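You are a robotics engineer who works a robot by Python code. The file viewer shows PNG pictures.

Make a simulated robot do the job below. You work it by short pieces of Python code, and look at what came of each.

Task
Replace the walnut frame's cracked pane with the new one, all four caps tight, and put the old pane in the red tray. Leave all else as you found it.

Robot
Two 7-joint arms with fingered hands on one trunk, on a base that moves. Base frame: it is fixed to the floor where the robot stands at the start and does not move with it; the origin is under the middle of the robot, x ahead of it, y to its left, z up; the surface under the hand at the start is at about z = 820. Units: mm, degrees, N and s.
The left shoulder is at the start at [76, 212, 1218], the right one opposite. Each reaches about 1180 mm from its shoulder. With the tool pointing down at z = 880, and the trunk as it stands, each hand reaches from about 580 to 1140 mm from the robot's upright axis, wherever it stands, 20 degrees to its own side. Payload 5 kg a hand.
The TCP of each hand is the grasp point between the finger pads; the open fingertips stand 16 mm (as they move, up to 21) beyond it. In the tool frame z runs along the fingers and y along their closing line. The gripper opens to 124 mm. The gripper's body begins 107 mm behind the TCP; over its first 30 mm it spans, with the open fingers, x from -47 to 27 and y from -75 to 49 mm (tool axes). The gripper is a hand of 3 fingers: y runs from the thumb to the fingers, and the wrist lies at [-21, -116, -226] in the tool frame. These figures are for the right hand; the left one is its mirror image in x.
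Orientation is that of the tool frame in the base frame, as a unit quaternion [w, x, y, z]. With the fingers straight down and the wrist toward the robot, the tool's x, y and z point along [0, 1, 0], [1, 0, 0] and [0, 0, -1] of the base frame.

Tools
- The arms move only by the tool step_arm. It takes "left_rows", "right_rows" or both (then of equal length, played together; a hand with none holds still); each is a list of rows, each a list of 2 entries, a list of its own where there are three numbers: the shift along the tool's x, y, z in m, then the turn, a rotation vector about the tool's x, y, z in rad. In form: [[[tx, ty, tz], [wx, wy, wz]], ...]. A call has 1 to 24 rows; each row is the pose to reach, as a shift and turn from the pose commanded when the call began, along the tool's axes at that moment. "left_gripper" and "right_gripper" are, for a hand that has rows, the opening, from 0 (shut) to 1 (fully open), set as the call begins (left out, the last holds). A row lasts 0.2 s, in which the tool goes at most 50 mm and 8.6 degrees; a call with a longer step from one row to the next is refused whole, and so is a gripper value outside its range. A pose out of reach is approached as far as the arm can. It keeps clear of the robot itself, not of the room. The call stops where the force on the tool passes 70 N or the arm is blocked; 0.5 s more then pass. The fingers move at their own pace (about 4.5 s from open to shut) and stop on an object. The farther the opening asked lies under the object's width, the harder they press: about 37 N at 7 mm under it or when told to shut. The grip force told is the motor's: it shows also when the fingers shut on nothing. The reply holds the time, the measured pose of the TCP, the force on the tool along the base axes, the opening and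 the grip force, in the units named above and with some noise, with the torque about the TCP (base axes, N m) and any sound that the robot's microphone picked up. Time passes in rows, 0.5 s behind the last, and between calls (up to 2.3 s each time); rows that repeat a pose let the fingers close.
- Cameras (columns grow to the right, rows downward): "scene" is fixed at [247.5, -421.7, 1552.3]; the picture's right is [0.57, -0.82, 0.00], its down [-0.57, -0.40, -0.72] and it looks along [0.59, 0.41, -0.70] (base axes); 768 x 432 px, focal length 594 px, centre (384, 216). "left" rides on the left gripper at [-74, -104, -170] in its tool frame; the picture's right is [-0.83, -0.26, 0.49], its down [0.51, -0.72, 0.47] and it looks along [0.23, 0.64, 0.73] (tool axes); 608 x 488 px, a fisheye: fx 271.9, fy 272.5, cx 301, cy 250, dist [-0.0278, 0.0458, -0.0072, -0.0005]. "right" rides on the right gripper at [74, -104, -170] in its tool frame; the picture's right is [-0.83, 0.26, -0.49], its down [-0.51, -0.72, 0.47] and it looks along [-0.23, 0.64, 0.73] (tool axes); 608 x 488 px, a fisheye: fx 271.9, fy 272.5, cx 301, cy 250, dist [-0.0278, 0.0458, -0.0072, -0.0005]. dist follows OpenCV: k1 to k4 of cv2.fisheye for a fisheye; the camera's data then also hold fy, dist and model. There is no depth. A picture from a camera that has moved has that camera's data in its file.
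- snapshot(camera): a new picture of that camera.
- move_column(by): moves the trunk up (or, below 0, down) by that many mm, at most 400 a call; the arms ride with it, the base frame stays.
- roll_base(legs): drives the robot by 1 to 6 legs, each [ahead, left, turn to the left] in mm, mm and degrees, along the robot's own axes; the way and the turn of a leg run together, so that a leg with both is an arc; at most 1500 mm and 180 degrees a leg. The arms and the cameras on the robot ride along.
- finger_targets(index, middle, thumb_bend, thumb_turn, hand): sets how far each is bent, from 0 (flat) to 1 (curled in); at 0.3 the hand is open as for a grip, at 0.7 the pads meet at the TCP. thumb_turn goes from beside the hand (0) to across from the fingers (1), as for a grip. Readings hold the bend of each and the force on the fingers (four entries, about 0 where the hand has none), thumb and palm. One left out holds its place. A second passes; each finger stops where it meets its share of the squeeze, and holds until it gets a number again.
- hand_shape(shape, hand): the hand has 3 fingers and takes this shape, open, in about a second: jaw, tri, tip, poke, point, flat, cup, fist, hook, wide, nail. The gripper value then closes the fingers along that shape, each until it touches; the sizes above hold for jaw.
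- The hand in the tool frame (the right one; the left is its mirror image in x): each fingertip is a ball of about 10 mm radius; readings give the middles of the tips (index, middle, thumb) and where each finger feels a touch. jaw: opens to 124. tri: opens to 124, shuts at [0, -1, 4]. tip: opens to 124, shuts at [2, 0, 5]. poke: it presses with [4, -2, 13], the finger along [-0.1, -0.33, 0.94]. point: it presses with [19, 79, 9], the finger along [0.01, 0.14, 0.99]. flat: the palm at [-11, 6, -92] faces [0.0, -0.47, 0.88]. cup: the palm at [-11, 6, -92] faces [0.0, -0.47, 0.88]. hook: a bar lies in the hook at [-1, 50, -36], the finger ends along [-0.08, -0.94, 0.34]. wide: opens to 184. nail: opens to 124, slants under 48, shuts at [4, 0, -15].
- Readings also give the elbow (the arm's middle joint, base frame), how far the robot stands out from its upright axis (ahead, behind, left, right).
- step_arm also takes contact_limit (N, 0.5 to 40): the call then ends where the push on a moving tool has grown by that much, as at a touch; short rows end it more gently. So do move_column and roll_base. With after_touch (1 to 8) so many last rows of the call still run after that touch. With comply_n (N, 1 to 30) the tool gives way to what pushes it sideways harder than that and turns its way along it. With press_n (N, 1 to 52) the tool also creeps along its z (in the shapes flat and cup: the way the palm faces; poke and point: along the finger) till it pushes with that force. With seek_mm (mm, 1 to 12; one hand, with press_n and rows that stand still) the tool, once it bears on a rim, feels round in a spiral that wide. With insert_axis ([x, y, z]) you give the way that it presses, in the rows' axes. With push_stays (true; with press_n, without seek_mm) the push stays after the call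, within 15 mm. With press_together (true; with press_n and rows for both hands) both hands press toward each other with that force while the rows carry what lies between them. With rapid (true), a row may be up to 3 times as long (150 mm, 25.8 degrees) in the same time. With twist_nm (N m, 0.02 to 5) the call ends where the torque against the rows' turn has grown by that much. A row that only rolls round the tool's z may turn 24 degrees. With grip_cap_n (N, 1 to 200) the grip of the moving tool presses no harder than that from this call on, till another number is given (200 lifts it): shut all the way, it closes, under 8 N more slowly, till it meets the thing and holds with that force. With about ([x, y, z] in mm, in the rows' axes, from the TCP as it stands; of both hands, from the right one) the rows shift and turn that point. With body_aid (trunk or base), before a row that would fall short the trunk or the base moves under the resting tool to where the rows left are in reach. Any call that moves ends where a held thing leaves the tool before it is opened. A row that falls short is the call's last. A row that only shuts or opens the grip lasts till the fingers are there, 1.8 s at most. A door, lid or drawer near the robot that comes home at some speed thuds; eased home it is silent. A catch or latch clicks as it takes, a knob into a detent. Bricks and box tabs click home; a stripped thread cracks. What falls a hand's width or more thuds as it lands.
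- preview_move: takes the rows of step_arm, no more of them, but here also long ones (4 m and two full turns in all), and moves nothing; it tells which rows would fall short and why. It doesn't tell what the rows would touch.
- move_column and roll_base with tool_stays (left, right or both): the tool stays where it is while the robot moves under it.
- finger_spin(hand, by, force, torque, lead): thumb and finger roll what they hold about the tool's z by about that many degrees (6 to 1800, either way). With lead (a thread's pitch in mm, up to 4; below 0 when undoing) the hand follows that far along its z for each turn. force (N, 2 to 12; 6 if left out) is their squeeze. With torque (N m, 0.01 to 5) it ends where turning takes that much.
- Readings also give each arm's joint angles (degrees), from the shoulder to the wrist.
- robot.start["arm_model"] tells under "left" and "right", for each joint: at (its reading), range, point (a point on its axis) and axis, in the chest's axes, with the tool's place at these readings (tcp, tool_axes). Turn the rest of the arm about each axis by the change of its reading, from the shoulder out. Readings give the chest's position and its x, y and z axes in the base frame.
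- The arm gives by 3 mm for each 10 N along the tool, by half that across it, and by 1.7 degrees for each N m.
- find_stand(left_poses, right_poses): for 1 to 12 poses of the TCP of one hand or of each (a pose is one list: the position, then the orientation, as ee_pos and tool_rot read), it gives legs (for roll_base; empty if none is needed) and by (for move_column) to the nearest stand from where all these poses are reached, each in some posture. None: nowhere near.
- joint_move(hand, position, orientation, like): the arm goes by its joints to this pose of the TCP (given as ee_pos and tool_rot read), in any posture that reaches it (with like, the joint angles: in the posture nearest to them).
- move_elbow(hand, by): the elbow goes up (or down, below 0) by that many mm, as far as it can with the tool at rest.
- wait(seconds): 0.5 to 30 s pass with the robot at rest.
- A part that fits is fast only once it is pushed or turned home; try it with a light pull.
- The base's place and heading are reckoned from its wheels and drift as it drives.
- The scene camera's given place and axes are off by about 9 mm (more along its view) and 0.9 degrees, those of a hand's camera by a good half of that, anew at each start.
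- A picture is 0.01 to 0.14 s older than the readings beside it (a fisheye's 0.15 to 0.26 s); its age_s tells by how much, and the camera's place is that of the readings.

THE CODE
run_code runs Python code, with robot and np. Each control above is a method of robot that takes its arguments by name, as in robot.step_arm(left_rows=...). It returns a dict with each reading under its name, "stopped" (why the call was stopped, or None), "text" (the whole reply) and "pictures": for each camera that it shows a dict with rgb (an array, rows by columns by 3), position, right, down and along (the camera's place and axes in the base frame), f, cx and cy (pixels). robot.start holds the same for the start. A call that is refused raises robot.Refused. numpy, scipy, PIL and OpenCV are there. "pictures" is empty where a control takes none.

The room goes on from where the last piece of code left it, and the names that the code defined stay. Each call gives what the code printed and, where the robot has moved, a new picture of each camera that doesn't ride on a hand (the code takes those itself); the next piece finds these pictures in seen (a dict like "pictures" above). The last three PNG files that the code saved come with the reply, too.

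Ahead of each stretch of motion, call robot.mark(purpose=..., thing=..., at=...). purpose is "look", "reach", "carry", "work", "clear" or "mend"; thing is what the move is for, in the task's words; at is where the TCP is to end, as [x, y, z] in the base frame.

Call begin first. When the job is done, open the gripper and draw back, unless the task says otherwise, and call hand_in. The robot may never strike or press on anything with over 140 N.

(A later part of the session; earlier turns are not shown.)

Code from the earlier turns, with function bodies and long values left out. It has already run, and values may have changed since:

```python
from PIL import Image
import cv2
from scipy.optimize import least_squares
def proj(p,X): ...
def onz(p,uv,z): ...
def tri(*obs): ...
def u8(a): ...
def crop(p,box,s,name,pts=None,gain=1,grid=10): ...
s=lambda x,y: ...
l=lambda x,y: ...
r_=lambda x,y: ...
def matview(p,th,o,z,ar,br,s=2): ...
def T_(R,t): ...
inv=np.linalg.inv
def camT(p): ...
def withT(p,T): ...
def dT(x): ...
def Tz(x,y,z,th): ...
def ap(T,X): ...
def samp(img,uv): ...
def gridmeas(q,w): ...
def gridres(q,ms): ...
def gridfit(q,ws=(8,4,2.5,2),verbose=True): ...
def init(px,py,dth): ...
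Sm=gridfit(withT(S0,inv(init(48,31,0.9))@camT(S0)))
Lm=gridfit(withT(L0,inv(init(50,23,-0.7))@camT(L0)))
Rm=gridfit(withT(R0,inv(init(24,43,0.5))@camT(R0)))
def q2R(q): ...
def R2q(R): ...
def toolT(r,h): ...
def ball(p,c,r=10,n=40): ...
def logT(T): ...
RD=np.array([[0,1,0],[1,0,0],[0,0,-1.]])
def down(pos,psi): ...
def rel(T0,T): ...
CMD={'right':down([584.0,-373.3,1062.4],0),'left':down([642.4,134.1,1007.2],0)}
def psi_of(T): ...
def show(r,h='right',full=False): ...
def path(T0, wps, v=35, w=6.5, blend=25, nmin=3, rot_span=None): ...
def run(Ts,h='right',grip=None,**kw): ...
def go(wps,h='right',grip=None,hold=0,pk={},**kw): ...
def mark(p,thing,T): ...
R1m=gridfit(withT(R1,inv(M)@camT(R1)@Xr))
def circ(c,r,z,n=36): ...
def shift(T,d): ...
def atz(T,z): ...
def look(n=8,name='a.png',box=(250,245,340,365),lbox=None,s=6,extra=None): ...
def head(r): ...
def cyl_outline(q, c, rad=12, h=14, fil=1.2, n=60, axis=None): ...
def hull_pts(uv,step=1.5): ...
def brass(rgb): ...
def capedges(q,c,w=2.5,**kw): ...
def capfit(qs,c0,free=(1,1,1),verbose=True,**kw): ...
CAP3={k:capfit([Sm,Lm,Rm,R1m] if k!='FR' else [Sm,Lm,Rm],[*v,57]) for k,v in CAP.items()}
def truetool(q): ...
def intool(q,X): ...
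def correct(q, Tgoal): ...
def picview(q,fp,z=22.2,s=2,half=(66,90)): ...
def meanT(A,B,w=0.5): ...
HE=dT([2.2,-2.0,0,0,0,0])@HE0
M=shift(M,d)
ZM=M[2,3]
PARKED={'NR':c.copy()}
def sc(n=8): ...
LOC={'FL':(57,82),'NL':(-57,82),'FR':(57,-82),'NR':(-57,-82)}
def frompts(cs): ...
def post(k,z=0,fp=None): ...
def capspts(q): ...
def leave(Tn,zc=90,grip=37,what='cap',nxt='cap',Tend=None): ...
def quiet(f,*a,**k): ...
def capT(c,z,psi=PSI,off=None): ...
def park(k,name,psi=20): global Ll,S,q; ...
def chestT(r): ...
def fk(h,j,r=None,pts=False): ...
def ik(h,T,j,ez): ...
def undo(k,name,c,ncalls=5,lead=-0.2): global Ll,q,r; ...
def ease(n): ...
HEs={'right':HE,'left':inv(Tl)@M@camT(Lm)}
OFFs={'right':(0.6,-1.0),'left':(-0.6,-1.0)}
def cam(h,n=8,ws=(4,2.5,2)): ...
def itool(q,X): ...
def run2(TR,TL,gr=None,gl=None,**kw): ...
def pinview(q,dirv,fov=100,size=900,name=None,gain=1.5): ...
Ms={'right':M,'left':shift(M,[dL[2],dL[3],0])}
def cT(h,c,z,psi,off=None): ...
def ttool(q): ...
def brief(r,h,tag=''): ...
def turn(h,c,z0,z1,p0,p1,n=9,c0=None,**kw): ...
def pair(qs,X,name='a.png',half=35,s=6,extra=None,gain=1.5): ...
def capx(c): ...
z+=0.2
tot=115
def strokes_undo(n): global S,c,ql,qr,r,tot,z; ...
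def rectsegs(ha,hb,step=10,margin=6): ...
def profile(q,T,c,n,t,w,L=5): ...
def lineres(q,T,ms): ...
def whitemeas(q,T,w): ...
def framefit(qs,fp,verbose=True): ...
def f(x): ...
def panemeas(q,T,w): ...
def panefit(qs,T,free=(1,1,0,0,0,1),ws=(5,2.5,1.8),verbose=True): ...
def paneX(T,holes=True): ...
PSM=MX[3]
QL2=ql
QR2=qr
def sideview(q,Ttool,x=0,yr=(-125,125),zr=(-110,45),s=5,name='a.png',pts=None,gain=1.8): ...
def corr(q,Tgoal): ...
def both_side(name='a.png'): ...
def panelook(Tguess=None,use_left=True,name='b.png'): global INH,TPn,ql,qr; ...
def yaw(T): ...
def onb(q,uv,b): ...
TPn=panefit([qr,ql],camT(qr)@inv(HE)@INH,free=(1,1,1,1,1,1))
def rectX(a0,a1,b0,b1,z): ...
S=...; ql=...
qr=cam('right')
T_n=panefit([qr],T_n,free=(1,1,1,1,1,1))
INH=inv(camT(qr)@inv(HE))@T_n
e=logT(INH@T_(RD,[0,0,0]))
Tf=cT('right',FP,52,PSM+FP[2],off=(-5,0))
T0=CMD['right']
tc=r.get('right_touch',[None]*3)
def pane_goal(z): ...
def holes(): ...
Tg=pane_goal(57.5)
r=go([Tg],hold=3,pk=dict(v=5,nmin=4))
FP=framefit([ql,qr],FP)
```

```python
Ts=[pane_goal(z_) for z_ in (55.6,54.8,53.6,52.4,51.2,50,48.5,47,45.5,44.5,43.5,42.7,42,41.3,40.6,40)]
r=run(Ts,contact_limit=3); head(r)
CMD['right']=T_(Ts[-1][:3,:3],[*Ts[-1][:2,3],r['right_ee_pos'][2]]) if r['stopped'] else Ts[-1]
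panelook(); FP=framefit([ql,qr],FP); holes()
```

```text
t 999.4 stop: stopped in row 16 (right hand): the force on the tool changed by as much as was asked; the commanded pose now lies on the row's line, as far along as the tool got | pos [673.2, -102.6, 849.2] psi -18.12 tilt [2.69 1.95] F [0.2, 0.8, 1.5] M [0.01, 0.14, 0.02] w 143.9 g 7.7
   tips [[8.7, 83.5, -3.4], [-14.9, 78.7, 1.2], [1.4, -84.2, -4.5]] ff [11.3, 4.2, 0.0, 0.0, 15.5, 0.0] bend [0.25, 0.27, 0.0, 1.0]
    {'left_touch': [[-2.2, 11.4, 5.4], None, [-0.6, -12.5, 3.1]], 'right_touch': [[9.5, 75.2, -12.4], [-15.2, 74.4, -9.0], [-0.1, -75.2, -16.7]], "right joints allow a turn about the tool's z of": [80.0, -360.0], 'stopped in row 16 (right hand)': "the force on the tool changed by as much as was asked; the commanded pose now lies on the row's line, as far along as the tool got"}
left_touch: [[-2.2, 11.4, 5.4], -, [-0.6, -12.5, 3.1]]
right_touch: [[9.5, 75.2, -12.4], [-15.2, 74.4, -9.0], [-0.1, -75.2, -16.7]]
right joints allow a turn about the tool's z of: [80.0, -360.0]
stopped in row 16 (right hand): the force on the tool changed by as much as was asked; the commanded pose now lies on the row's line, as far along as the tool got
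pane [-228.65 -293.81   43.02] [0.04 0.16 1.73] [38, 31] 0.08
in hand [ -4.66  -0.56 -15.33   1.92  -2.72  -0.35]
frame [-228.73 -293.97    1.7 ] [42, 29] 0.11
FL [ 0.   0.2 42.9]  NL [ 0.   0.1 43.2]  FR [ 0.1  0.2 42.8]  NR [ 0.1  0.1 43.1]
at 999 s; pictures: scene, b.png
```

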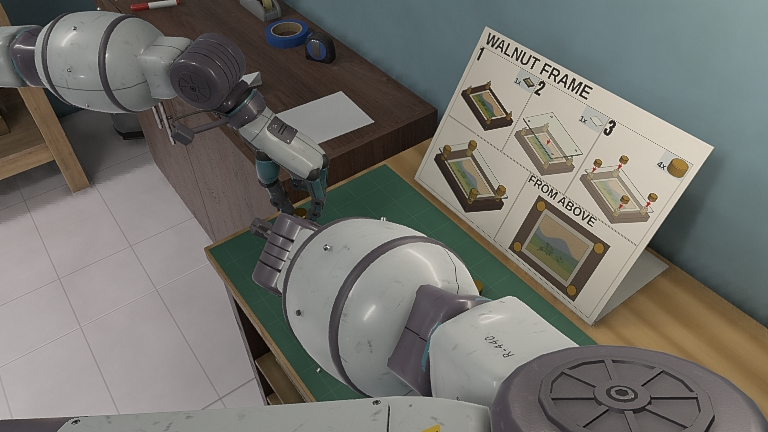

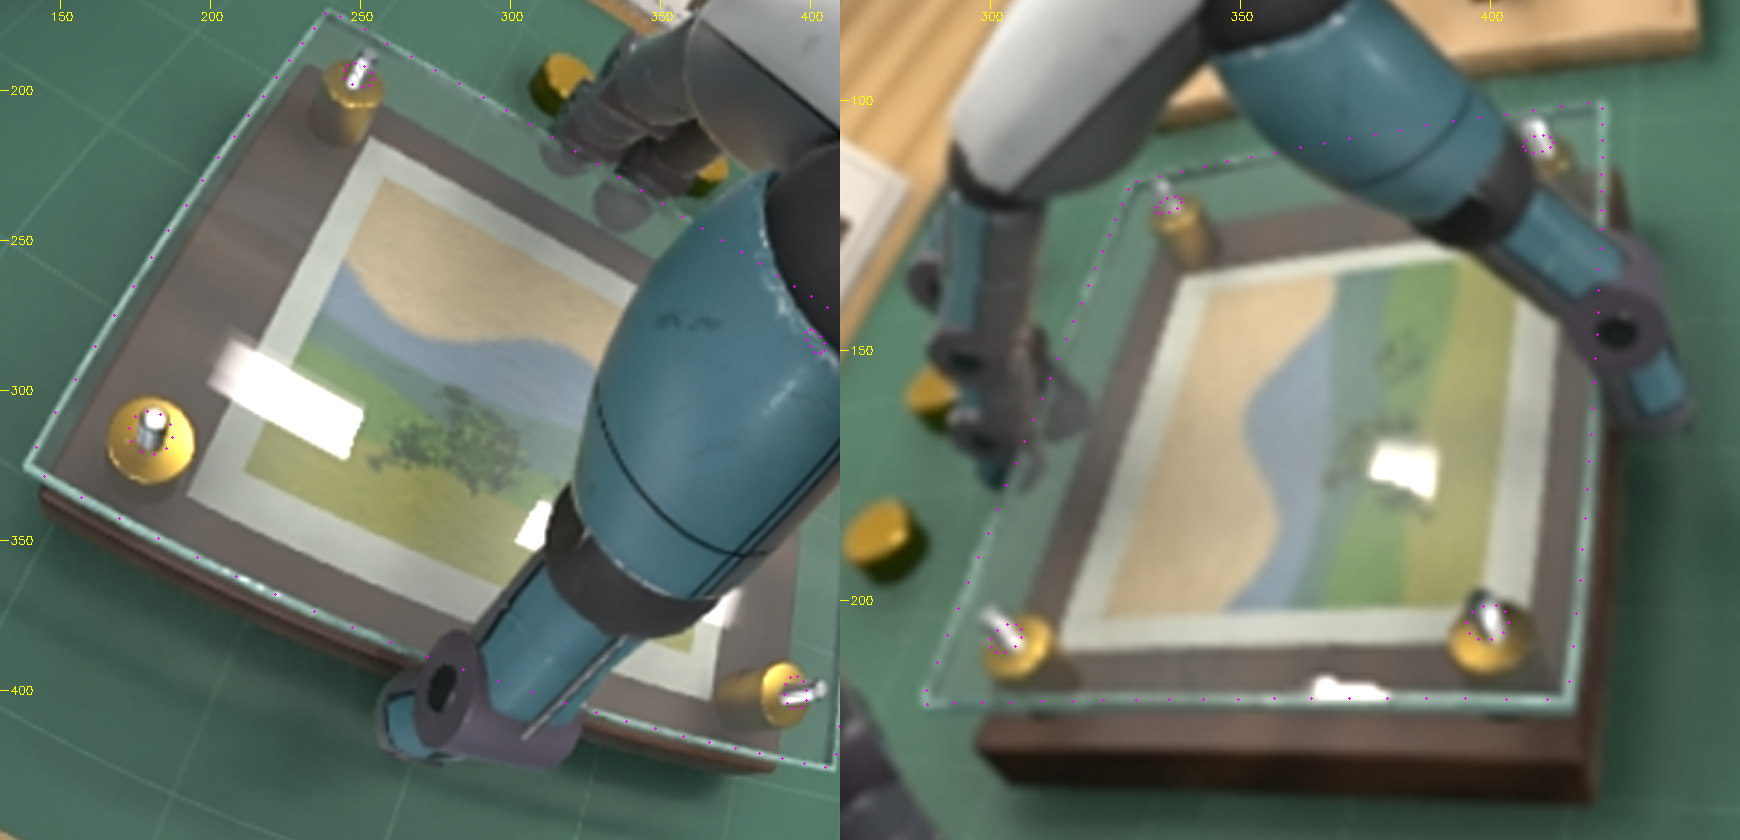

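```python
def capfit5(qs,c0,ax0=(0,0),verbose=True):
    x0=np.r_[c0,ax0].astype(float)
    for w in (3,2,1.5):
        E=[capedges(q,x0[:3],w,axis=x0[3:]) for q in qs]
        def f(x):
            o=[]
            for q,e in zip(qs,E):
                if not len(e): continue
                H=cv2.convexHull((cyl_outline(q,x[:3],axis=x[3:])-e.mean(0)).astype(np.float32))
                o+=[cv2.pointPolygonTest(H,tuple(map(float,p-e.mean(0))),True) for p in e]
            return np.r_[o,(x-x0)*0.02]
        hs=np.array([.05,.05,.05,.3,.3])
        sol=least_squares(f,x0,loss='cauchy',f_scale=0.3,jac=lambda x:np.stack([(f(x+hs[k]*np.eye(5)[k])-f(x-hs[k]*np.eye(5)[k]))/(2*hs[k]) for k in range(5)],1)); x0=sol.x
    if verbose: print('cap5',x0,[len(e) for e in E],round(np.median(abs(sol.fun)),2),'sd',0.3*np.sqrt(np.diag(inv(sol.jac.T@sol.jac))))
    return x0
def capx5(x): return ap(dT([*x[:3],x[3],x[4],0]),np.vstack([circ((0,0),12,-0.6,24),circ((0,0),12,-14,24)]))
S=sc(10); qr=cam('right',12); ql=cam('left',12)
g=ap(camT(ql)@inv(HEs['left']),[-2.4,-1.6,1.8]); x5=capfit5([ql,qr,S],g); print(itool(ql,x5[:3]))
capfit5([QL2,QR2],ap(camT(QL2)@inv(HEs['left']),[-2.4,-1.6,1.8]))
capfit5([Sm,Lm,Rm,R1m],CAP3['NR'])
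pair([ql,qr,S],x5[:3],extra=capx5(x5),half=28,s=8)
```

```text
cap5 [-240.02  -96.75   82.18   -0.09   -2.82] [48, 67, 18] 0.22 sd [0.18 0.12 0.1  0.9  1.08]
[-1.86 -1.55  2.3 ]
cap5 [-240.01  -95.35   82.27    3.2    -0.11] [48, 70] 0.13 sd [0.2  0.15 0.11 1.03 1.2 ]
cap5 [-280.39 -374.72   57.39   -1.87    0.56] [43, 45, 40, 61] 0.22 sd [0.19 0.17 0.17 1.13 1.23]
at 999 s; pictures: a.png
```

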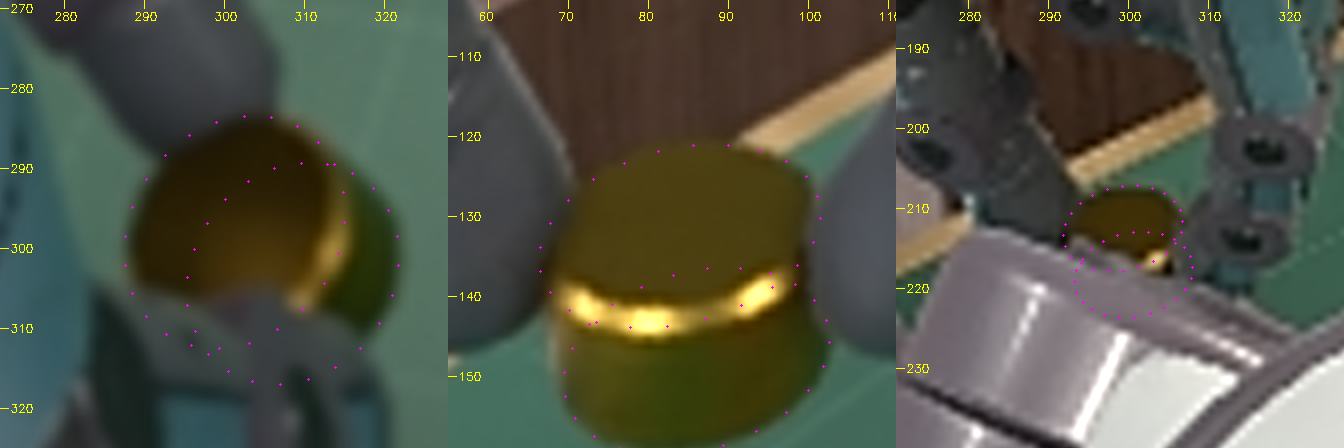

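```python
pn=post('NL')
rows=[rel(CMD['left'],cT('left',pn,z_,p_)) for z_,p_ in ((85,-20),(66,-5),(62,-60),(62,-100),(62,-120),(62,-135))]
T0=CMD['right']; Th=cT('right',(-110,-430),100,26)
mark('clear','new pane',Th)
run([T0],grip=168/184)
r=go([atz(T0,ZM+90),Th],pk=dict(v=28,blend=30,rot_span=(30,0)))
r=robot.hand_shape(shape='tip',hand='right'); show(r)
print(robot.preview_move(left_rows=rows)['text'])
qr=cam('right'); ql=cam('left'); S=sc()
FP=framefit([ql,qr,S],FP); TPn=panefit([ql,qr,S],TPn,free=(1,1,1,1,1,1)); holes()
j=np.array(r['left_joint angles'])
for p_ in (-70,-40,-20,-5,-60,-100,-120,-135):
    j,e=ik('left',cT('left',pn,62,p_),j,1080); print(p_,j.round())
crop(qr,(0,0,608,488),2,'a.png',grid=50,gain=1.2)
```

```text
t 1000.8 stop: None | pos [673.3, -102.6, 849.1] psi -18.12 tilt [2.85 1.93] F [0.3, 1.0, -0.1] M [0.03, 0.0, 0.01] w 168.9 g 0.1
   tips [[7.9, 94.5, -12.3], [-15.0, 94.2, -10.5], [0.3, -95.6, -12.7]] ff [0.0, 0.1, 0.0, 0.0, 0.0, 0.0] bend [0.2, 0.2, 0.0, 1.0]
    {'left_mean force': [-0.05, 0.17, -0.48], 'left_touch': [[-2.2, 10.6, 4.8], None, [-0.5, -12.6, 2.9]], 'right_mean force': [0.0, 0.11, 0.55], "right joints allow a turn about the tool's z of": [80.0, -360.0]}
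t 1003.8 stop: None | pos [738.8, -277.0, 924.0] psi 25.83 tilt [0.11 0.61] F [-0.6, 0.3, 0.8] M [-0.01, -0.03, 0.01] w 168.9 g 0.0
   tips [[7.6, 92.9, -12.7], [-15.0, 94.2, -10.5], [-0.1, -95.9, -11.8]] ff [0.0, 0.1, 0.0, 0.0, 0.0, 0.0] bend [0.2, 0.2, 0.01, 1.0]
    {'left_touch': [[-2.0, 11.2, 6.6], None, [0.3, -13.1, 3.2]], "right joints allow a turn about the tool's z of": [160.0, -180.0]}
t 1004.7 stop: None | pos [738.7, -276.7, 923.9] psi 25.73 tilt [0.15 0.45] F [0.2, -0.2, 0.4] M [0.03, 0.01, -0.03] w 122.4 g 0.1
   tips [[-0.4, 71.1, 3.0], [-13.3, -3.8, -50.2], [2.0, -74.1, 1.6]] ff [0.0, 0.1, 0.1, 0.0, 0.0, 0.0] bend [0.3, 0.9, 0.24, 0.96]
    {'left_touch': [[-1.9, 10.9, 4.6], None, [-0.7, -13.1, 3.4]]}
every row is in reach
left fingertips at the last pose, as now bent (base frame): [[627.0, -26.0, 876.0], [651.0, -22.0, 952.0], [656.0, 1.0, 878.0]]
frame [-228.73 -293.84    1.72] [45, 47, 47] 0.05
pane [-227.89 -293.35   42.63] [-0.08  0.54  1.96] [47, 54, 54] 0.16
FL [ 0.5  0.7 42. ]  NL [ 0.5  0.2 43.1]  FR [ 1.2  0.7 42.2]  NR [ 1.2  0.3 43.3]  
-70 [100.  26. -83. 112.  63. -59.  18.]
-40 [101.  23. -86. 118.  43. -73.  57.]
-20 [101.  19. -87. 118.  38. -87.  78.]
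-5 [101.  16. -88. 117.  37. -97.  92.]
-60 [100.  25. -84. 115.  55. -63.  32.]
-100 [100.  23. -81. 103.  88. -61. -25.]
-120 [101.  20. -81.  96. 100. -69. -49.]
-135 [101.  16. -80.  91. 106. -78. -64.]
at 1005 s; pictures: scene, a.png
```

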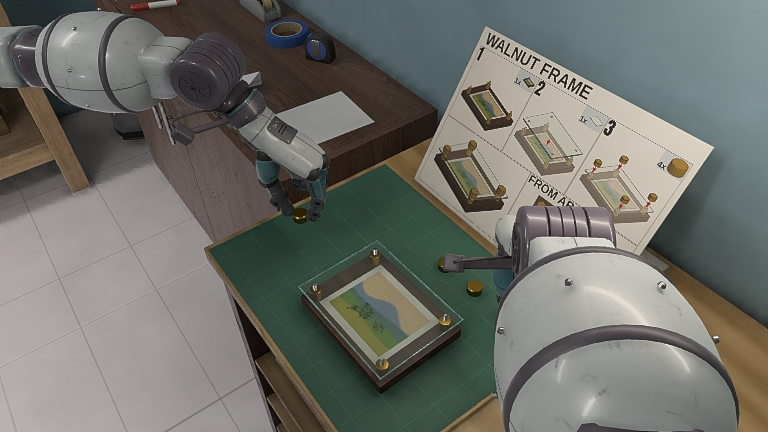

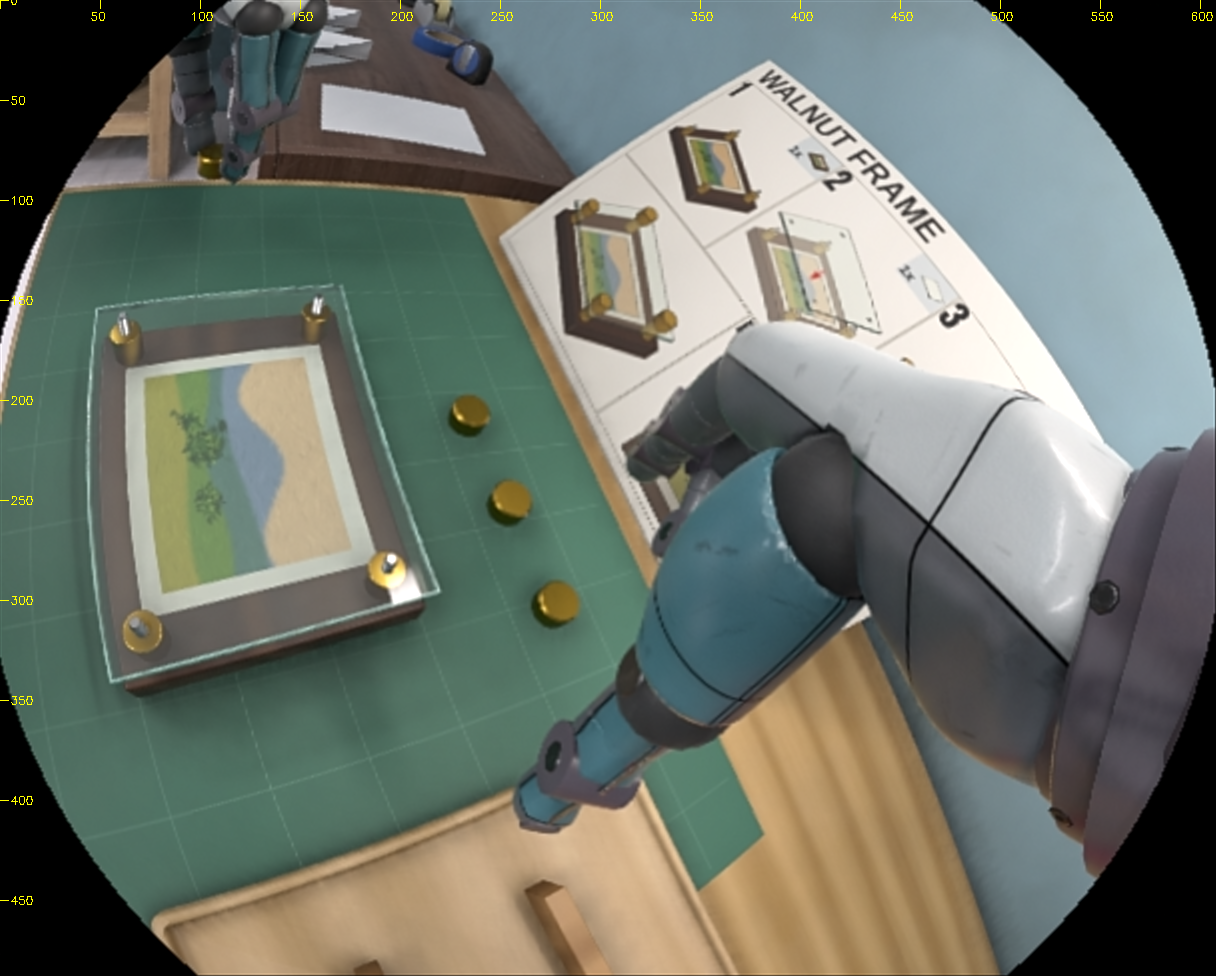

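```python
QR4,QL4,S4=qr,ql,S
for k in PARKED: PARKED[k]=capfit([qr,ql],[*PARKED[k][:2],14])
def studX(k): p_=post(k); return np.vstack([circ(p_,9,40,20),circ(p_,2.6,50.5,10)])
rows_=[]
for q_ in (qr,ql,S):
    ims=[]
    for k in LOC:
        u=proj(q_,post(k,44)).astype(int); ims.append(crop(q_,(u[0]-14,u[1]-14,u[0]+14,u[1]+14),12,None,proj(q_,studX(k)),gain=1.4,grid=1000))
    rows_.append(np.hstack(ims))
Image.fromarray(np.vstack(rows_)).save('b.png')
h='left'; pn=post('NL'); INC=np.array([-1.9,-1.5,2.3])
Ta=cT(h,pn,72,-5,off=INC)
mark('carry','near left cap',atz(Ta,ZM+64))
r=go([atz(Ta,ZM+86),Ta],h,hold=3,pk=dict(v=22,w=7.5,blend=14,rot_span=(0,10)))
def caplook(h,guess=None,name='a.png',free=(1,1,1),n=8):
    global ql,qr,S,qh,FP
    ql=cam('left',n); qr=cam('right',n); S=sc(n); qh=ql if h=='left' else qr
    g=ap(camT(qh)@inv(HEs[h]),INC) if guess is None else guess
    c_=quiet(capfit,[ql,qr,S],g,free); FP=framefit([ql,qr,S],FP,verbose=False)
    print('   cap',c_,'in tool',itool(qh,c_),'frame',FP)
    if name: pair([ql,qr,S],c_-[0,0,8],name,extra=capx(c_),half=30,s=8)
    return c_
c=caplook(h); print('off stud',c-post('NL'))
```

```text
cap [ -74.38 -405.84   14.27] [49, 29] 0.12
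cap [ -76.82 -339.48   14.45] [47, 32] 0.13
cap [ -81.13 -274.74   14.51] [44, 35] 0.15
t 1008.5 stop: None | pos [641.9, -11.6, 889.8] psi -4.94 tilt [0.09 0.24] F [-0.2, 1.0, -0.7] M [0.03, 0.05, 0.0] w 19.5 g 8.2
   tips [[-1.9, 17.1, 5.1], [11.6, -2.8, -71.4], [-2.1, -21.8, 3.7]] ff [6.9, 0.0, 0.0, 0.1, 6.8, 0.1] bend [0.63, 1.0, 0.62, 1.0]
    {'left_mean force': [-0.19, 0.0, -0.57], 'left_touch': [[-2.5, 11.3, 5.8], None, [-1.2, -12.9, 3.3]], 'right_mean force': [-0.17, 0.09, -0.39], "left joints allow a turn about the tool's z of": [250.0, -80.0]}
   cap [-288.17 -213.53   67.47] in tool [-1.94 -1.08  2.21] frame [-228.68 -293.82    1.72]
off stud [-0.06  0.03 67.47]
at 1009 s; pictures: scene, b.png, a.png
```

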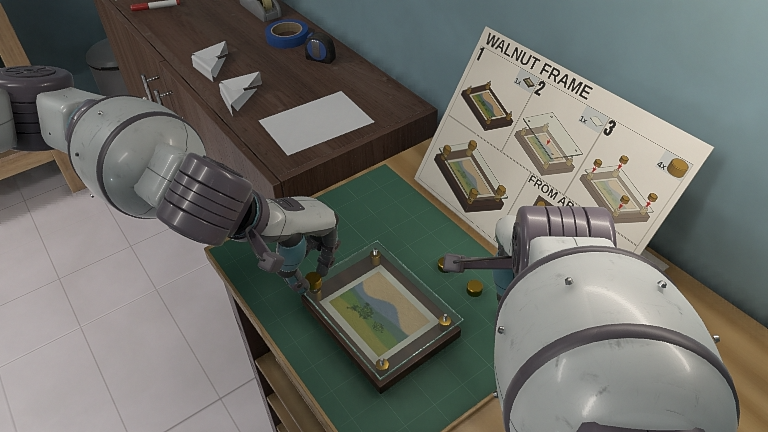

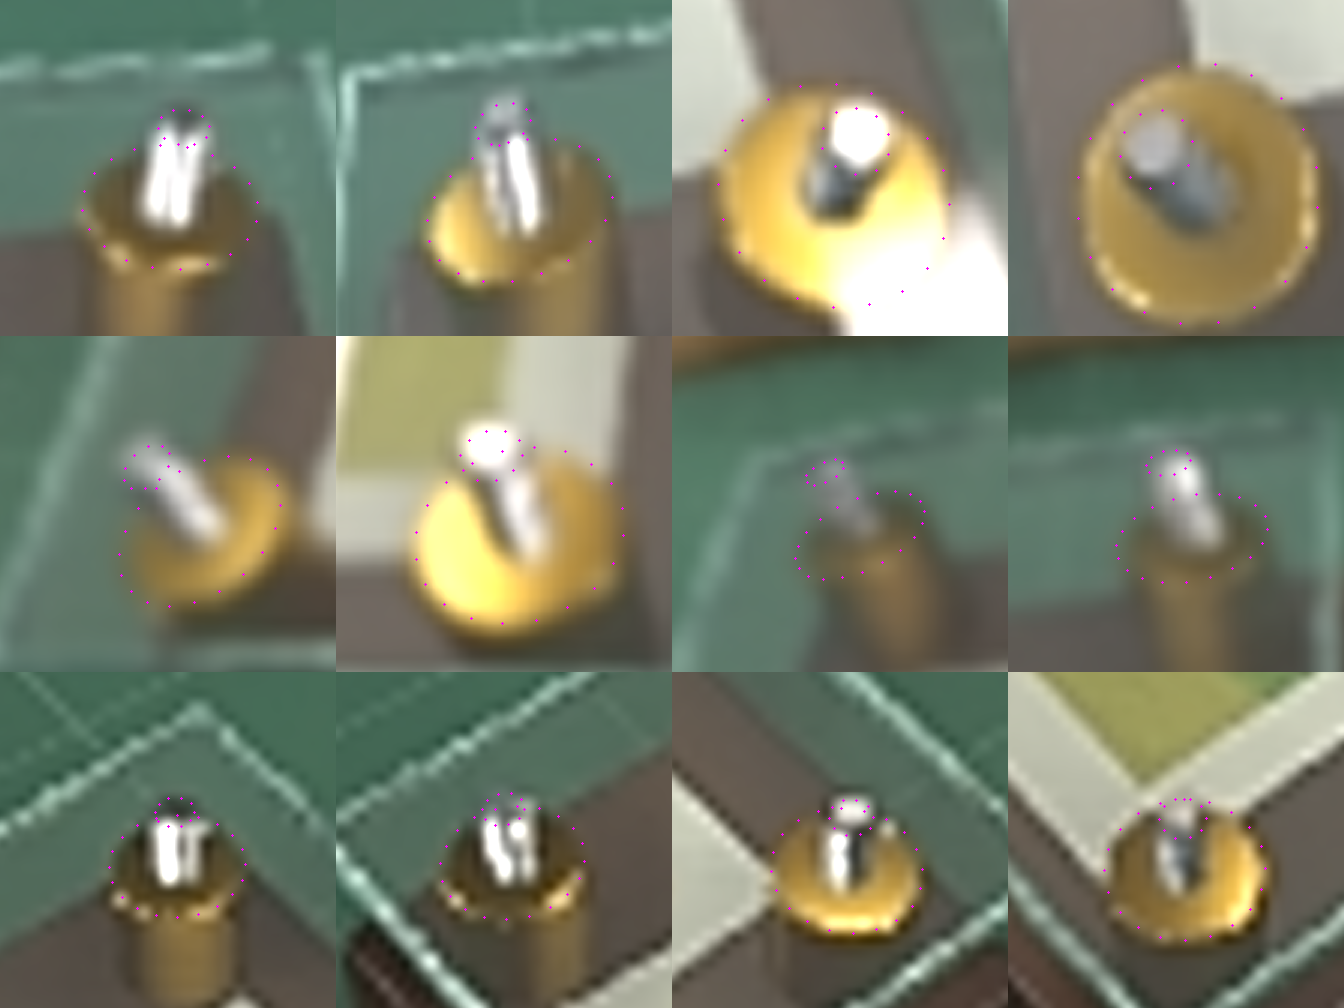

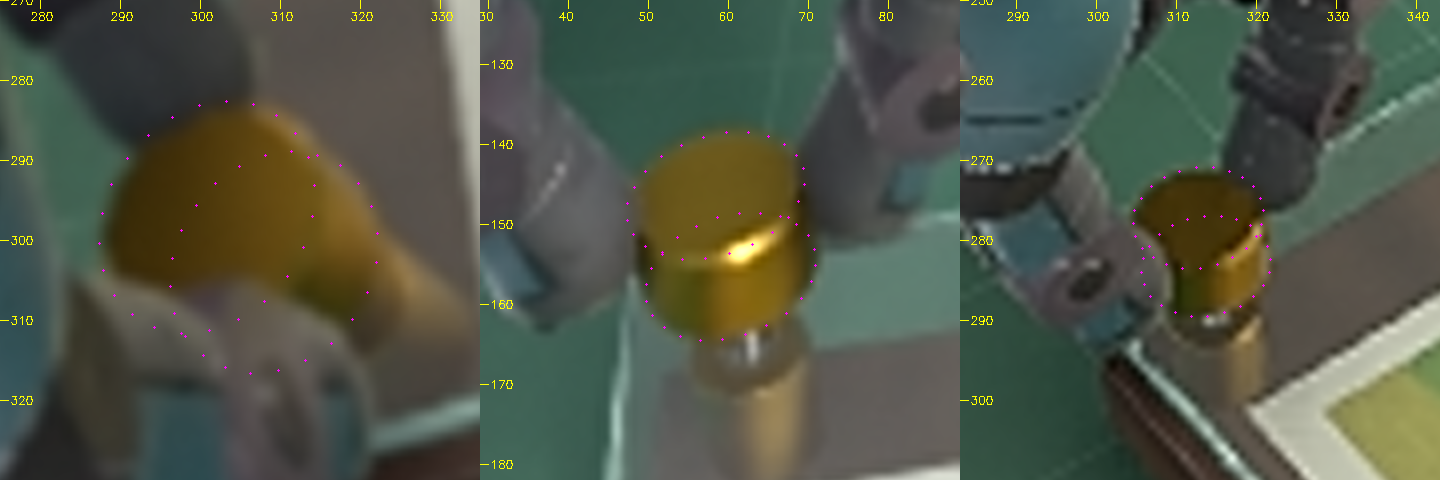

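```python
T0=CMD[h]
r=run([shift(T0,[0,0,-d]) for d in np.arange(1,10.1,0.9)],h,contact_limit=2.5); head(r)
c=caplook(h); print('off stud',c-post('NL'))
```

```text
t 1010.7 stop: stopped in row 8 (left hand): the force on the tool changed by as much as was asked; the commanded pose now lies on the row's line, as far along as the tool got | pos [642.0, -12.1, 883.6] psi -4.94 tilt [0.09 0.24] F [0.2, -2.5, -1.3] M [-0.02, 0.02, 0.03] w 19.5 g 7.5
   tips [[-1.9, 17.1, 5.1], [11.6, -2.8, -71.4], [-2.1, -21.8, 3.7]] ff [7.1, 0.1, 0.0, 0.1, 6.9, 0.0] bend [0.63, 1.0, 0.63, 1.0]
    {'left_touch': [[-1.5, 11.1, 5.0], None, [-1.1, -12.5, 3.3]], "left joints allow a turn about the tool's z of": [250.0, -80.0], 'stopped in row 8 (left hand)': "the force on the tool changed by as much as was asked; the commanded pose now lies on the row's line, as far along as the tool got"}
left_touch: [[-1.5, 11.1, 5.0], -, [-1.1, -12.5, 3.3]]
left joints allow a turn about the tool's z of: [250.0, -80.0]
stopped in row 8 (left hand): the force on the tool changed by as much as was asked; the commanded pose now lies on the row's line, as far along as the tool got
   cap [-287.65 -213.86   61.4 ] in tool [-2.65 -1.08  2.46] frame [-228.62 -293.68    1.61]
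off stud [ 0.25 -0.54 61.4 ]
at 1011 s; pictures: scene, a.png
```

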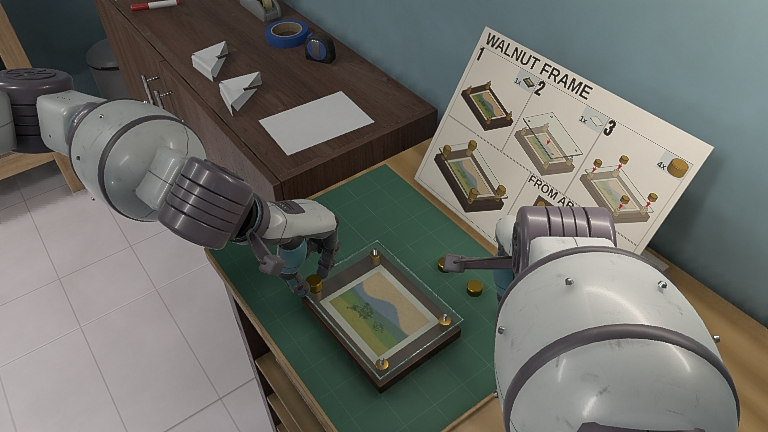

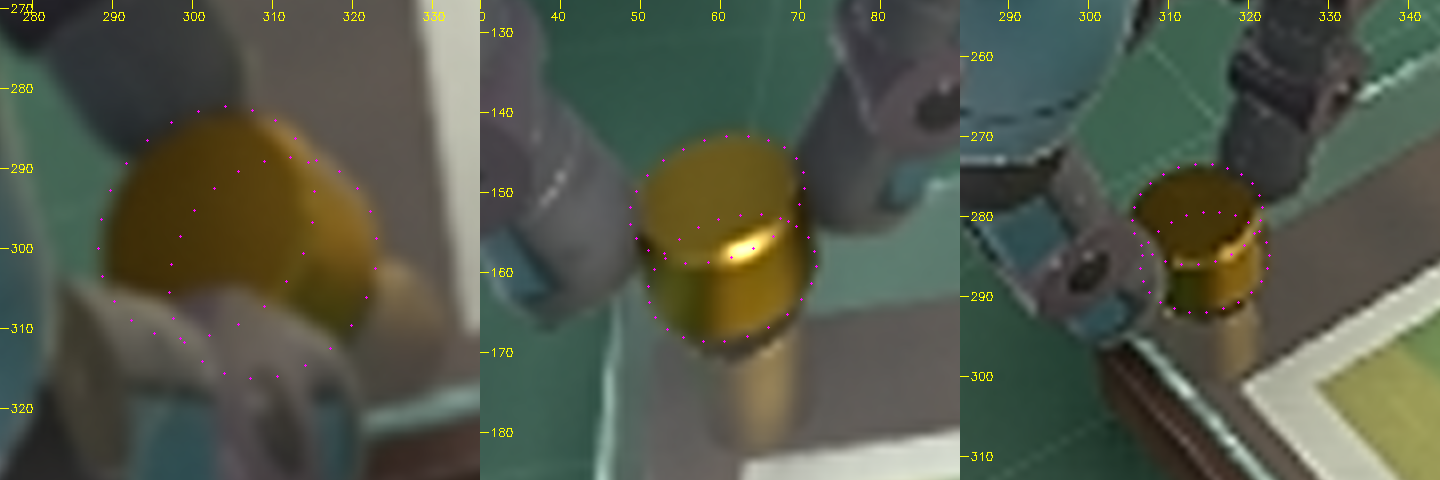

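```python
def turn(h,c,z0,z1,p0,p1,n=9,off=None,lead_row=True,**kw):
    Ts=([CMD[h]] if lead_row else [])+[cT(h,c,z0+(z1-z0)*u,p0+(p1-p0)*u,off) for u in ease(n)]
    r=quiet(run,Ts,h,**kw)
    if r['stopped']:
        p_=psi_of(toolT(r,h)); u=np.clip((p_-p0)/(p1-p0),0,1); CMD[h]=cT(h,c,z0+(z1-z0)*u,p_,off)
    return r
CMD[h]=atz(T0,CMD[h][2,3]); pn=post('NL')
mark('work','near left cap',cT(h,pn,60,-120))
r=turn(h,pn,63.2,62.4,-5,-120,n=12,off=(-2.2,-1.1),lead_row=False,twist_nm=0.12); brief(r,h,'fwd')
c=caplook(h,[*pn[:2],61.2])
```

```text
fwd t 1013.5  pos [-288.23 -214.82   64.85] psi -120.2 F [-0.5, -1.3, -0.4] M [-0.03, 0.01, 0.0] w 19.0 g 8.1 touch [[-2.1, 12.4, 5.8], None, [0.3, -12.9, 2.8]] 
   cap [-287.72 -213.61   60.8 ] in tool [-1.21 -0.1   2.77] frame [-228.62 -293.61    1.58]
at 1013 s; pictures: scene, a.png
```

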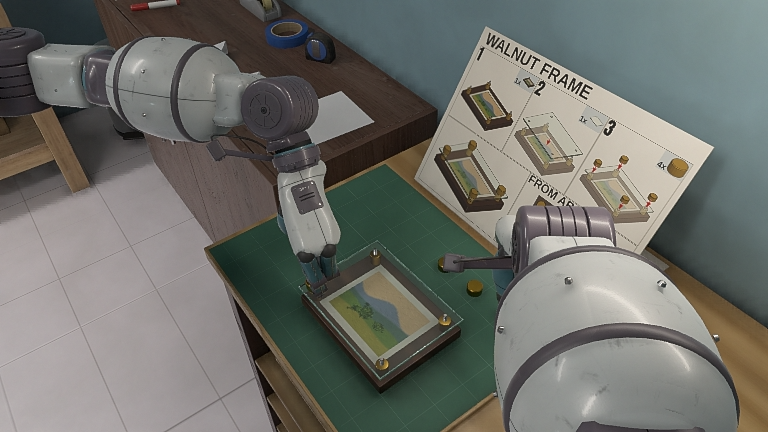

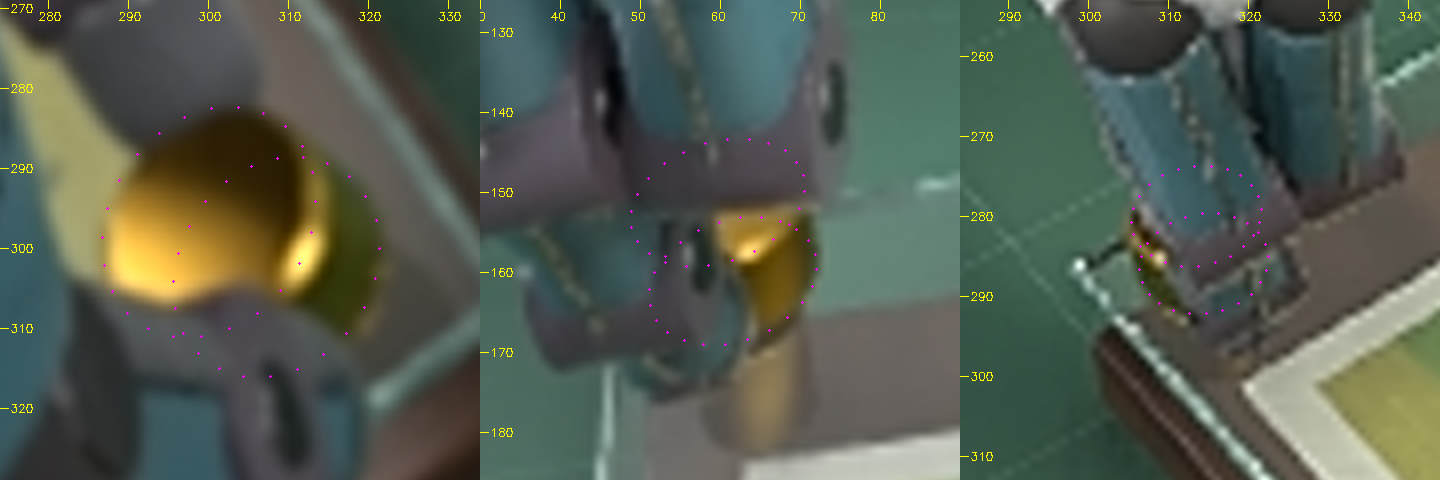

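```python
def rundown(h,k,p0,p1,nmax,tw=0.1):
    global r,c,z,tot
    for i in range(nmax):
        pn=post(k); pc=psi_of(CMD[h])
        r=turn(h,pn,z,z,pc,p0,n=8,grip=33/124)
        if r['stopped']: brief(r,h,'back'); return 'back stop'
        c=caplook(h,[*pn[:2],c[2]-0.3],n=5); e=itool(qh,c)
        if np.linalg.norm(c[:2]-post(k)[:2])>1.8 or abs(e[0]-OFFs[h][0])>3.5 or e[2]>4.6: return 'check'
        ztrue=c[2]+e[2]; z1=z+np.clip(0.6*(max(c[2]+1.5,59.9)-ztrue),-1.2,0.5)
        r=turn(h,post(k),z,z1,p0,p1,n=10 if c[2]>58.0 else 14,grip=0,twist_nm=tw); z=z1
        tot+=p0-psi_of(toolT(r,h)); brief(r,h,'fwd %d z %.1f'%(tot,z))
        if r['stopped']: return 'stop'
        if r[h+'_gripper_width']<15: return 'lost'
    return 'more'
z=61.8; tot=115
print(rundown(h,'NL',-5,-120,5))
```

```text
cap [-287.85 -213.8    61.24] in tool [-1.64 -0.48  2.1 ] frame [-228.62 -293.64    1.6 ]
fwd 230 z 61.4 t 1020.2  pos [-287.71 -213.26   63.75] psi -120.1 F [2.4, 0.3, -0.6] M [0.0, 0.0, 0.01] w 21.4 g 7.9 touch [[-2.9, 13.1, 5.0], None, [0.2, -12.5, 3.3]] 
   cap [-288.77 -213.98   60.9 ] in tool [-0.86 -3.24  1.63] frame [-229.19 -293.47    1.95]
fwd 345 z 61.4 t 1027.0  pos [-289.01 -214.99   62.25] psi -120.0 F [0.0, -1.2, 0.5] M [-0.01, 0.01, -0.04] w 19.7 g 7.9 touch [[-2.0, 10.9, 4.8], None, [-1.6, -14.3, 3.1]] 
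   cap [-288.72 -212.82   60.46] in tool [-0.68 -1.55  1.74] frame [-229.65 -292.83    1.6 ]
fwd 460 z 61.2 t 1033.6  pos [-288.11 -213.93   62.35] psi -120.3 F [-0.6, -1.0, 0.4] M [-0.03, 0.04, 0.05] w 18.0 g 8.0 touch [[-1.9, 10.1, 5.7], None, [0.4, -14.4, 3.0]] 
   cap [-287.94 -211.43   60.54] in tool [-0.64 -3.04  2.45] frame [-229.6  -292.08    1.17]
fwd 575 z 60.6 t 1040.2  pos [-289.99 -211.62   61.55] psi -119.8 F [0.2, 0.2, -1.0] M [0.02, 0.05, 0.02] w 22.7 g 8.2 touch [[-1.8, 12.3, 5.6], None, [-0.6, -12.4, 2.5]] 
   cap [-288.02 -211.56   59.96] in tool [-1.82 -1.08  2.28] frame [-229.55 -292.05    1.15]
fwd 690 z 60.2 t 1047.0  pos [-287.25 -212.78   62.85] psi -120.0 F [1.4, -0.2, 1.6] M [-0.04, 0.03, 0.0] w 16.6 g 7.8 touch [[-1.9, 11.5, 5.2], None, [0.2, -11.4, 4.5]] 
more
at 1047 s; pictures: scene, a.png
```

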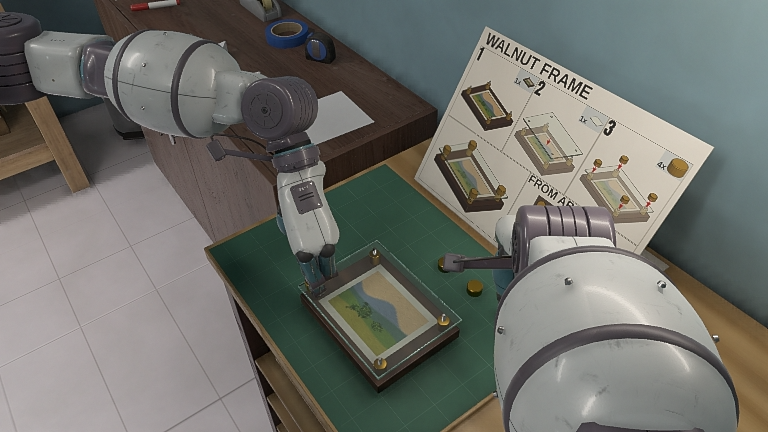

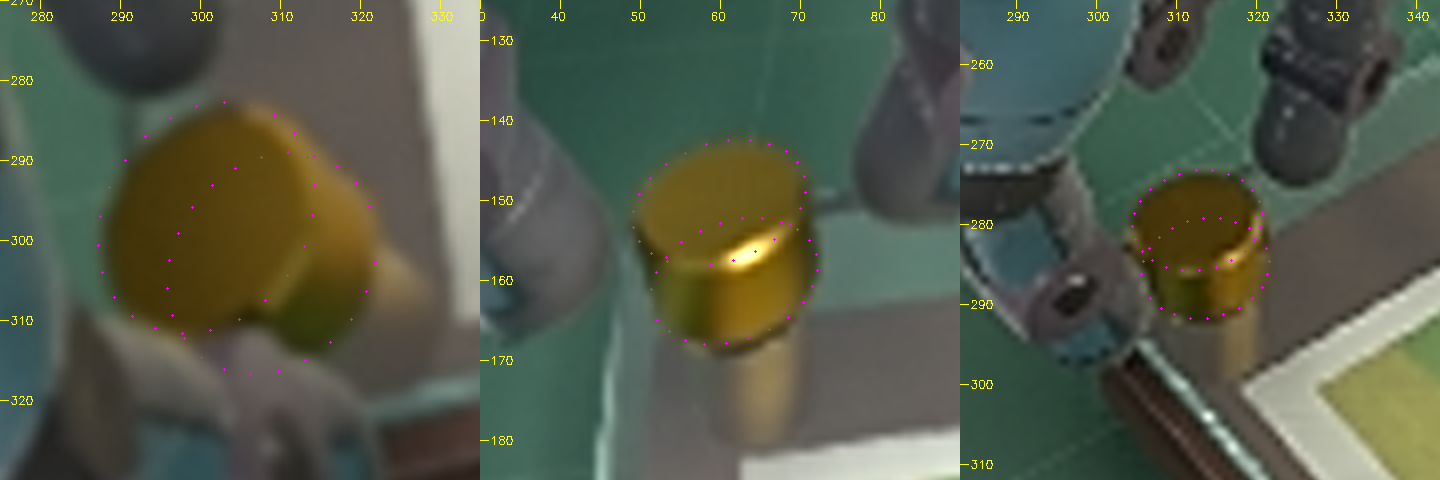

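```python
print(rundown(h,'NL',-5,-120,8))
```

```text
cap [-288.09 -211.63   59.62] in tool [-1.6  -1.58  2.22] frame [-229.59 -292.04    1.15]
fwd 805 z 59.7 t 1054.0  pos [-286.91 -211.92   61.75] psi -120.1 F [1.0, 0.2, 0.5] M [0.02, -0.02, 0.0] w 18.5 g 8.1 touch [[-1.0, 12.7, 5.3], None, [-0.3, -11.9, 3.8]] 
   cap [-288.2  -211.85   59.32] in tool [-1.52 -1.8   1.03] frame [-229.66 -292.12    1.25]
fwd 920 z 60.0 t 1061.0  pos [-288.45 -212.99   60.55] psi -119.8 F [1.2, -1.7, 0.0] M [-0.04, 0.01, 0.04] w 19.3 g 8.4 touch [[-1.7, 10.1, 4.9], None, [-0.9, -13.9, 4.1]] 
   cap [-288.54 -211.87   58.86] in tool [-1.55 -2.54  2.12] frame [-229.85 -292.18    1.33]
fwd 1035 z 59.7 t 1067.9  pos [-288.79 -213.53   61.85] psi -119.9 F [1.3, -3.0, -0.2] M [0.01, -0.02, 0.03] w 17.9 g 8.1 touch [[-1.2, 12.1, 6.2], None, [-0.3, -12.9, 3.6]] 
   cap [-289.18 -212.3    58.69] in tool [-2.06 -2.56  2.53] frame [-230.16 -292.33    1.53]
fwd 1150 z 59.0 t 1074.6  pos [-289.91 -212.76   61.45] psi -120.1 F [0.6, -3.6, -0.9] M [-0.02, 0.0, 0.01] w 20.7 g 8.6 touch [[-1.7, 12.0, 4.7], None, [-0.2, -11.3, 2.9]] 
   cap [-289.09 -212.15   58.29] in tool [-0.85 -1.72  1.88] frame [-230.24 -292.27    1.47]
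fwd 1265 z 58.9 t 1081.3  pos [-287.91 -213.01   60.45] psi -120.0 F [-1.6, -2.1, 1.0] M [0.0, 0.02, 0.04] w 19.3 g 7.9 touch [[-2.7, 11.3, 5.9], None, [-1.2, -13.3, 2.7]] 
   cap [-289.17 -211.26   58.01] in tool [-1.02 -2.29  2.69] frame [-230.56 -291.65    1.29]
fwd 1380 z 58.4 t 1088.3  pos [-288.53 -211.53   60.45] psi -120.1 F [2.0, -2.7, 0.5] M [-0.03, 0.04, 0.01] w 21.4 g 8.0 touch [[-2.3, 13.1, 6.9], None, [0.4, -11.6, 3.4]] 
   cap [-289.23 -210.9    57.72] in tool [-0.57 -2.38  2.34] frame [-230.79 -291.31    1.18]
fwd 1495 z 58.3 t 1096.0  pos [-289.78 -212.5    61.05] psi -119.8 F [-0.2, -2.9, 1.7] M [-0.06, 0.09, 0.12] w 19.4 g 8.3 touch [[-3.3, 13.0, 8.4], None, [0.1, -12.7, 2.8]] 
   cap [-289.29 -210.93   57.67] in tool [-1.6  -2.25  2.41] frame [-230.75 -291.29    1.19]
fwd 1506 z 58.2 t 1102.0 stopped in row 4 (left hand): the torque grew by the amount asked; the commanded pose is now the measured one pos [-286.41 -206.12   60.75] psi -16.3 F [3.2, 2.0, 0.1] M [0.02, -0.05, 0.04] w 17.8 g 8.3 touch [[-3.6, 9.1, 8.4], None, [-2.6, -16.8, 2.9]] 
stop
at 1102 s; pictures: scene, a.png
```

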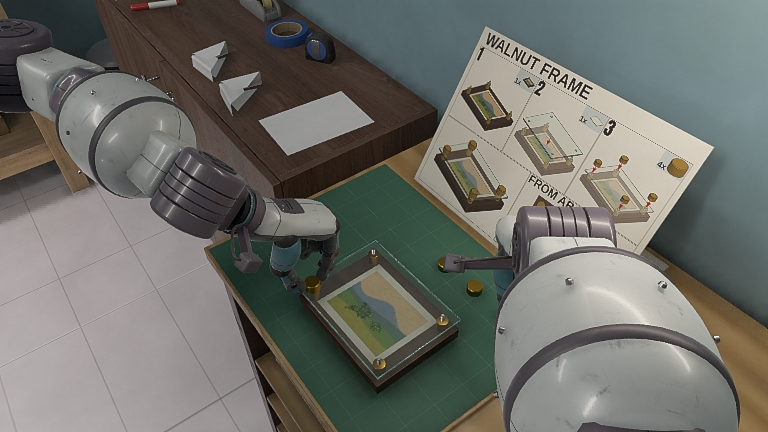

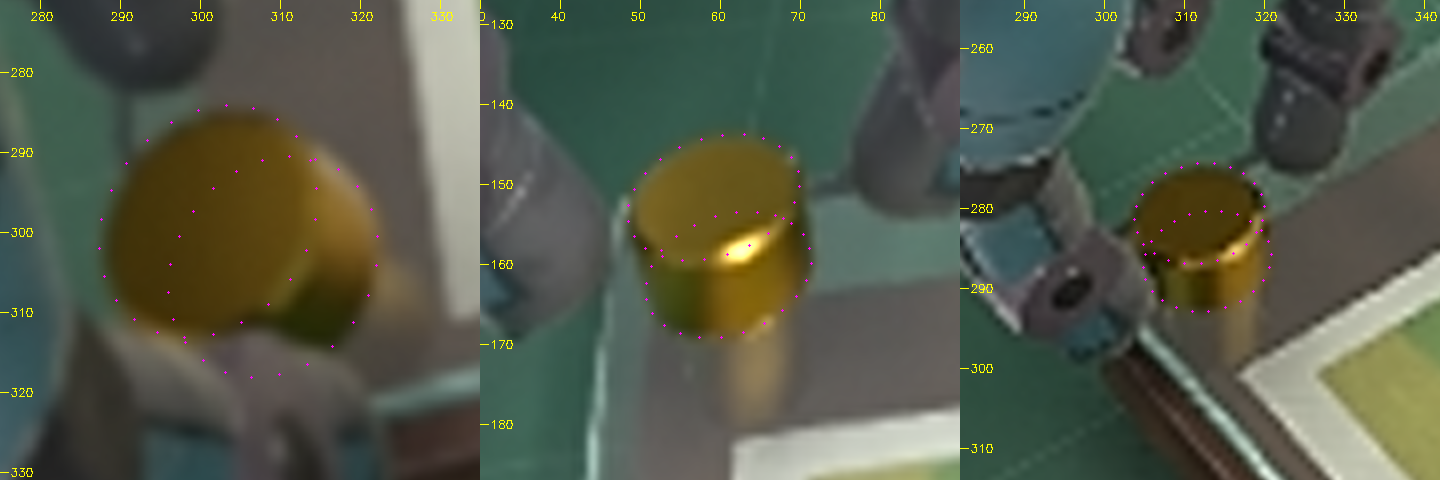

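```python
c=caplook(h,[*post('NL')[:2],57.5]); print(logT(inv(CMD[h])@ttool(qh)))
CMD[h]=toolT(r,h); pn=post('NL'); z=58.8
T0=cT(h,pn,z,-16)
r=quiet(run,[CMD[h]]+path(CMD[h],[T0]),h,grip=31/124); brief(r,h,'open')
r=quiet(run,[T0]*2,h,grip=0,grip_cap_n=18); brief(r,h,'grip'); print(r[h+'_finger forces'])
f0=FP.copy()
r=quiet(run,[cT(h,pn,z,p_) for p_ in np.arange(-18,-62,-2.0)],h,twist_nm=0.22); brief(r,h,'snug'); head(r); print(r[h+'_fingertips'],r[h+'_finger forces'])
if r['stopped']: CMD[h]=toolT(r,h)
c=caplook(h,[*pn[:2],57.5])
```

```text
cap [-289.51 -210.95   57.43] in tool [-4.64 -3.98  3.11] frame [-230.88 -291.34    1.26]
[ 3.45  2.98 -2.31 -0.34  0.49  1.53]
open t 1103.9  pos [-288.32 -211.25   60.15] psi -16.4 F [0.5, 0.6, 2.7] M [-0.01, -0.05, -0.04] w 30.6 g 0.1 touch [[-5.8, 29.0, 17.0], None, None] 
grip t 1105.6  pos [-288.19 -211.31   60.55] psi -16.1 F [1.8, 1.7, 4.8] M [-0.05, -0.2, 0.08] w 14.9 g 18.1 touch [[-3.0, 13.9, 9.5], None, [-0.8, -14.1, 4.4]] 
[24.3, 0.0, 0.0, 0.0, 17.0, 0.1]
snug t 1110.9  pos [-289.01 -213.5    61.85] psi -60.0 F [-2.1, -2.6, 4.7] M [-0.11, -0.03, 0.19] w 14.5 g 18.0 touch [[-2.0, 10.3, 7.7], None, [0.2, -14.1, 4.1]] 
left_touch: [[-2.0, 10.3, 7.7], -, [0.2, -14.1, 4.1]]
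left joints allow a turn about the tool's z of: [200.0, -130.0]
[[-2.5, 15.8, 6.2], [11.1, -3.2, -70.6], [-1.4, -22.0, 3.3]] [21.9, 0.0, 0.0, 0.1, 17.9, 0.0]
   cap [-289.3  -209.66   57.04] in tool [ 2.76 -2.65  3.38] frame [-230.96 -291.01    0.85]
at 1111 s; pictures: scene, a.png
```

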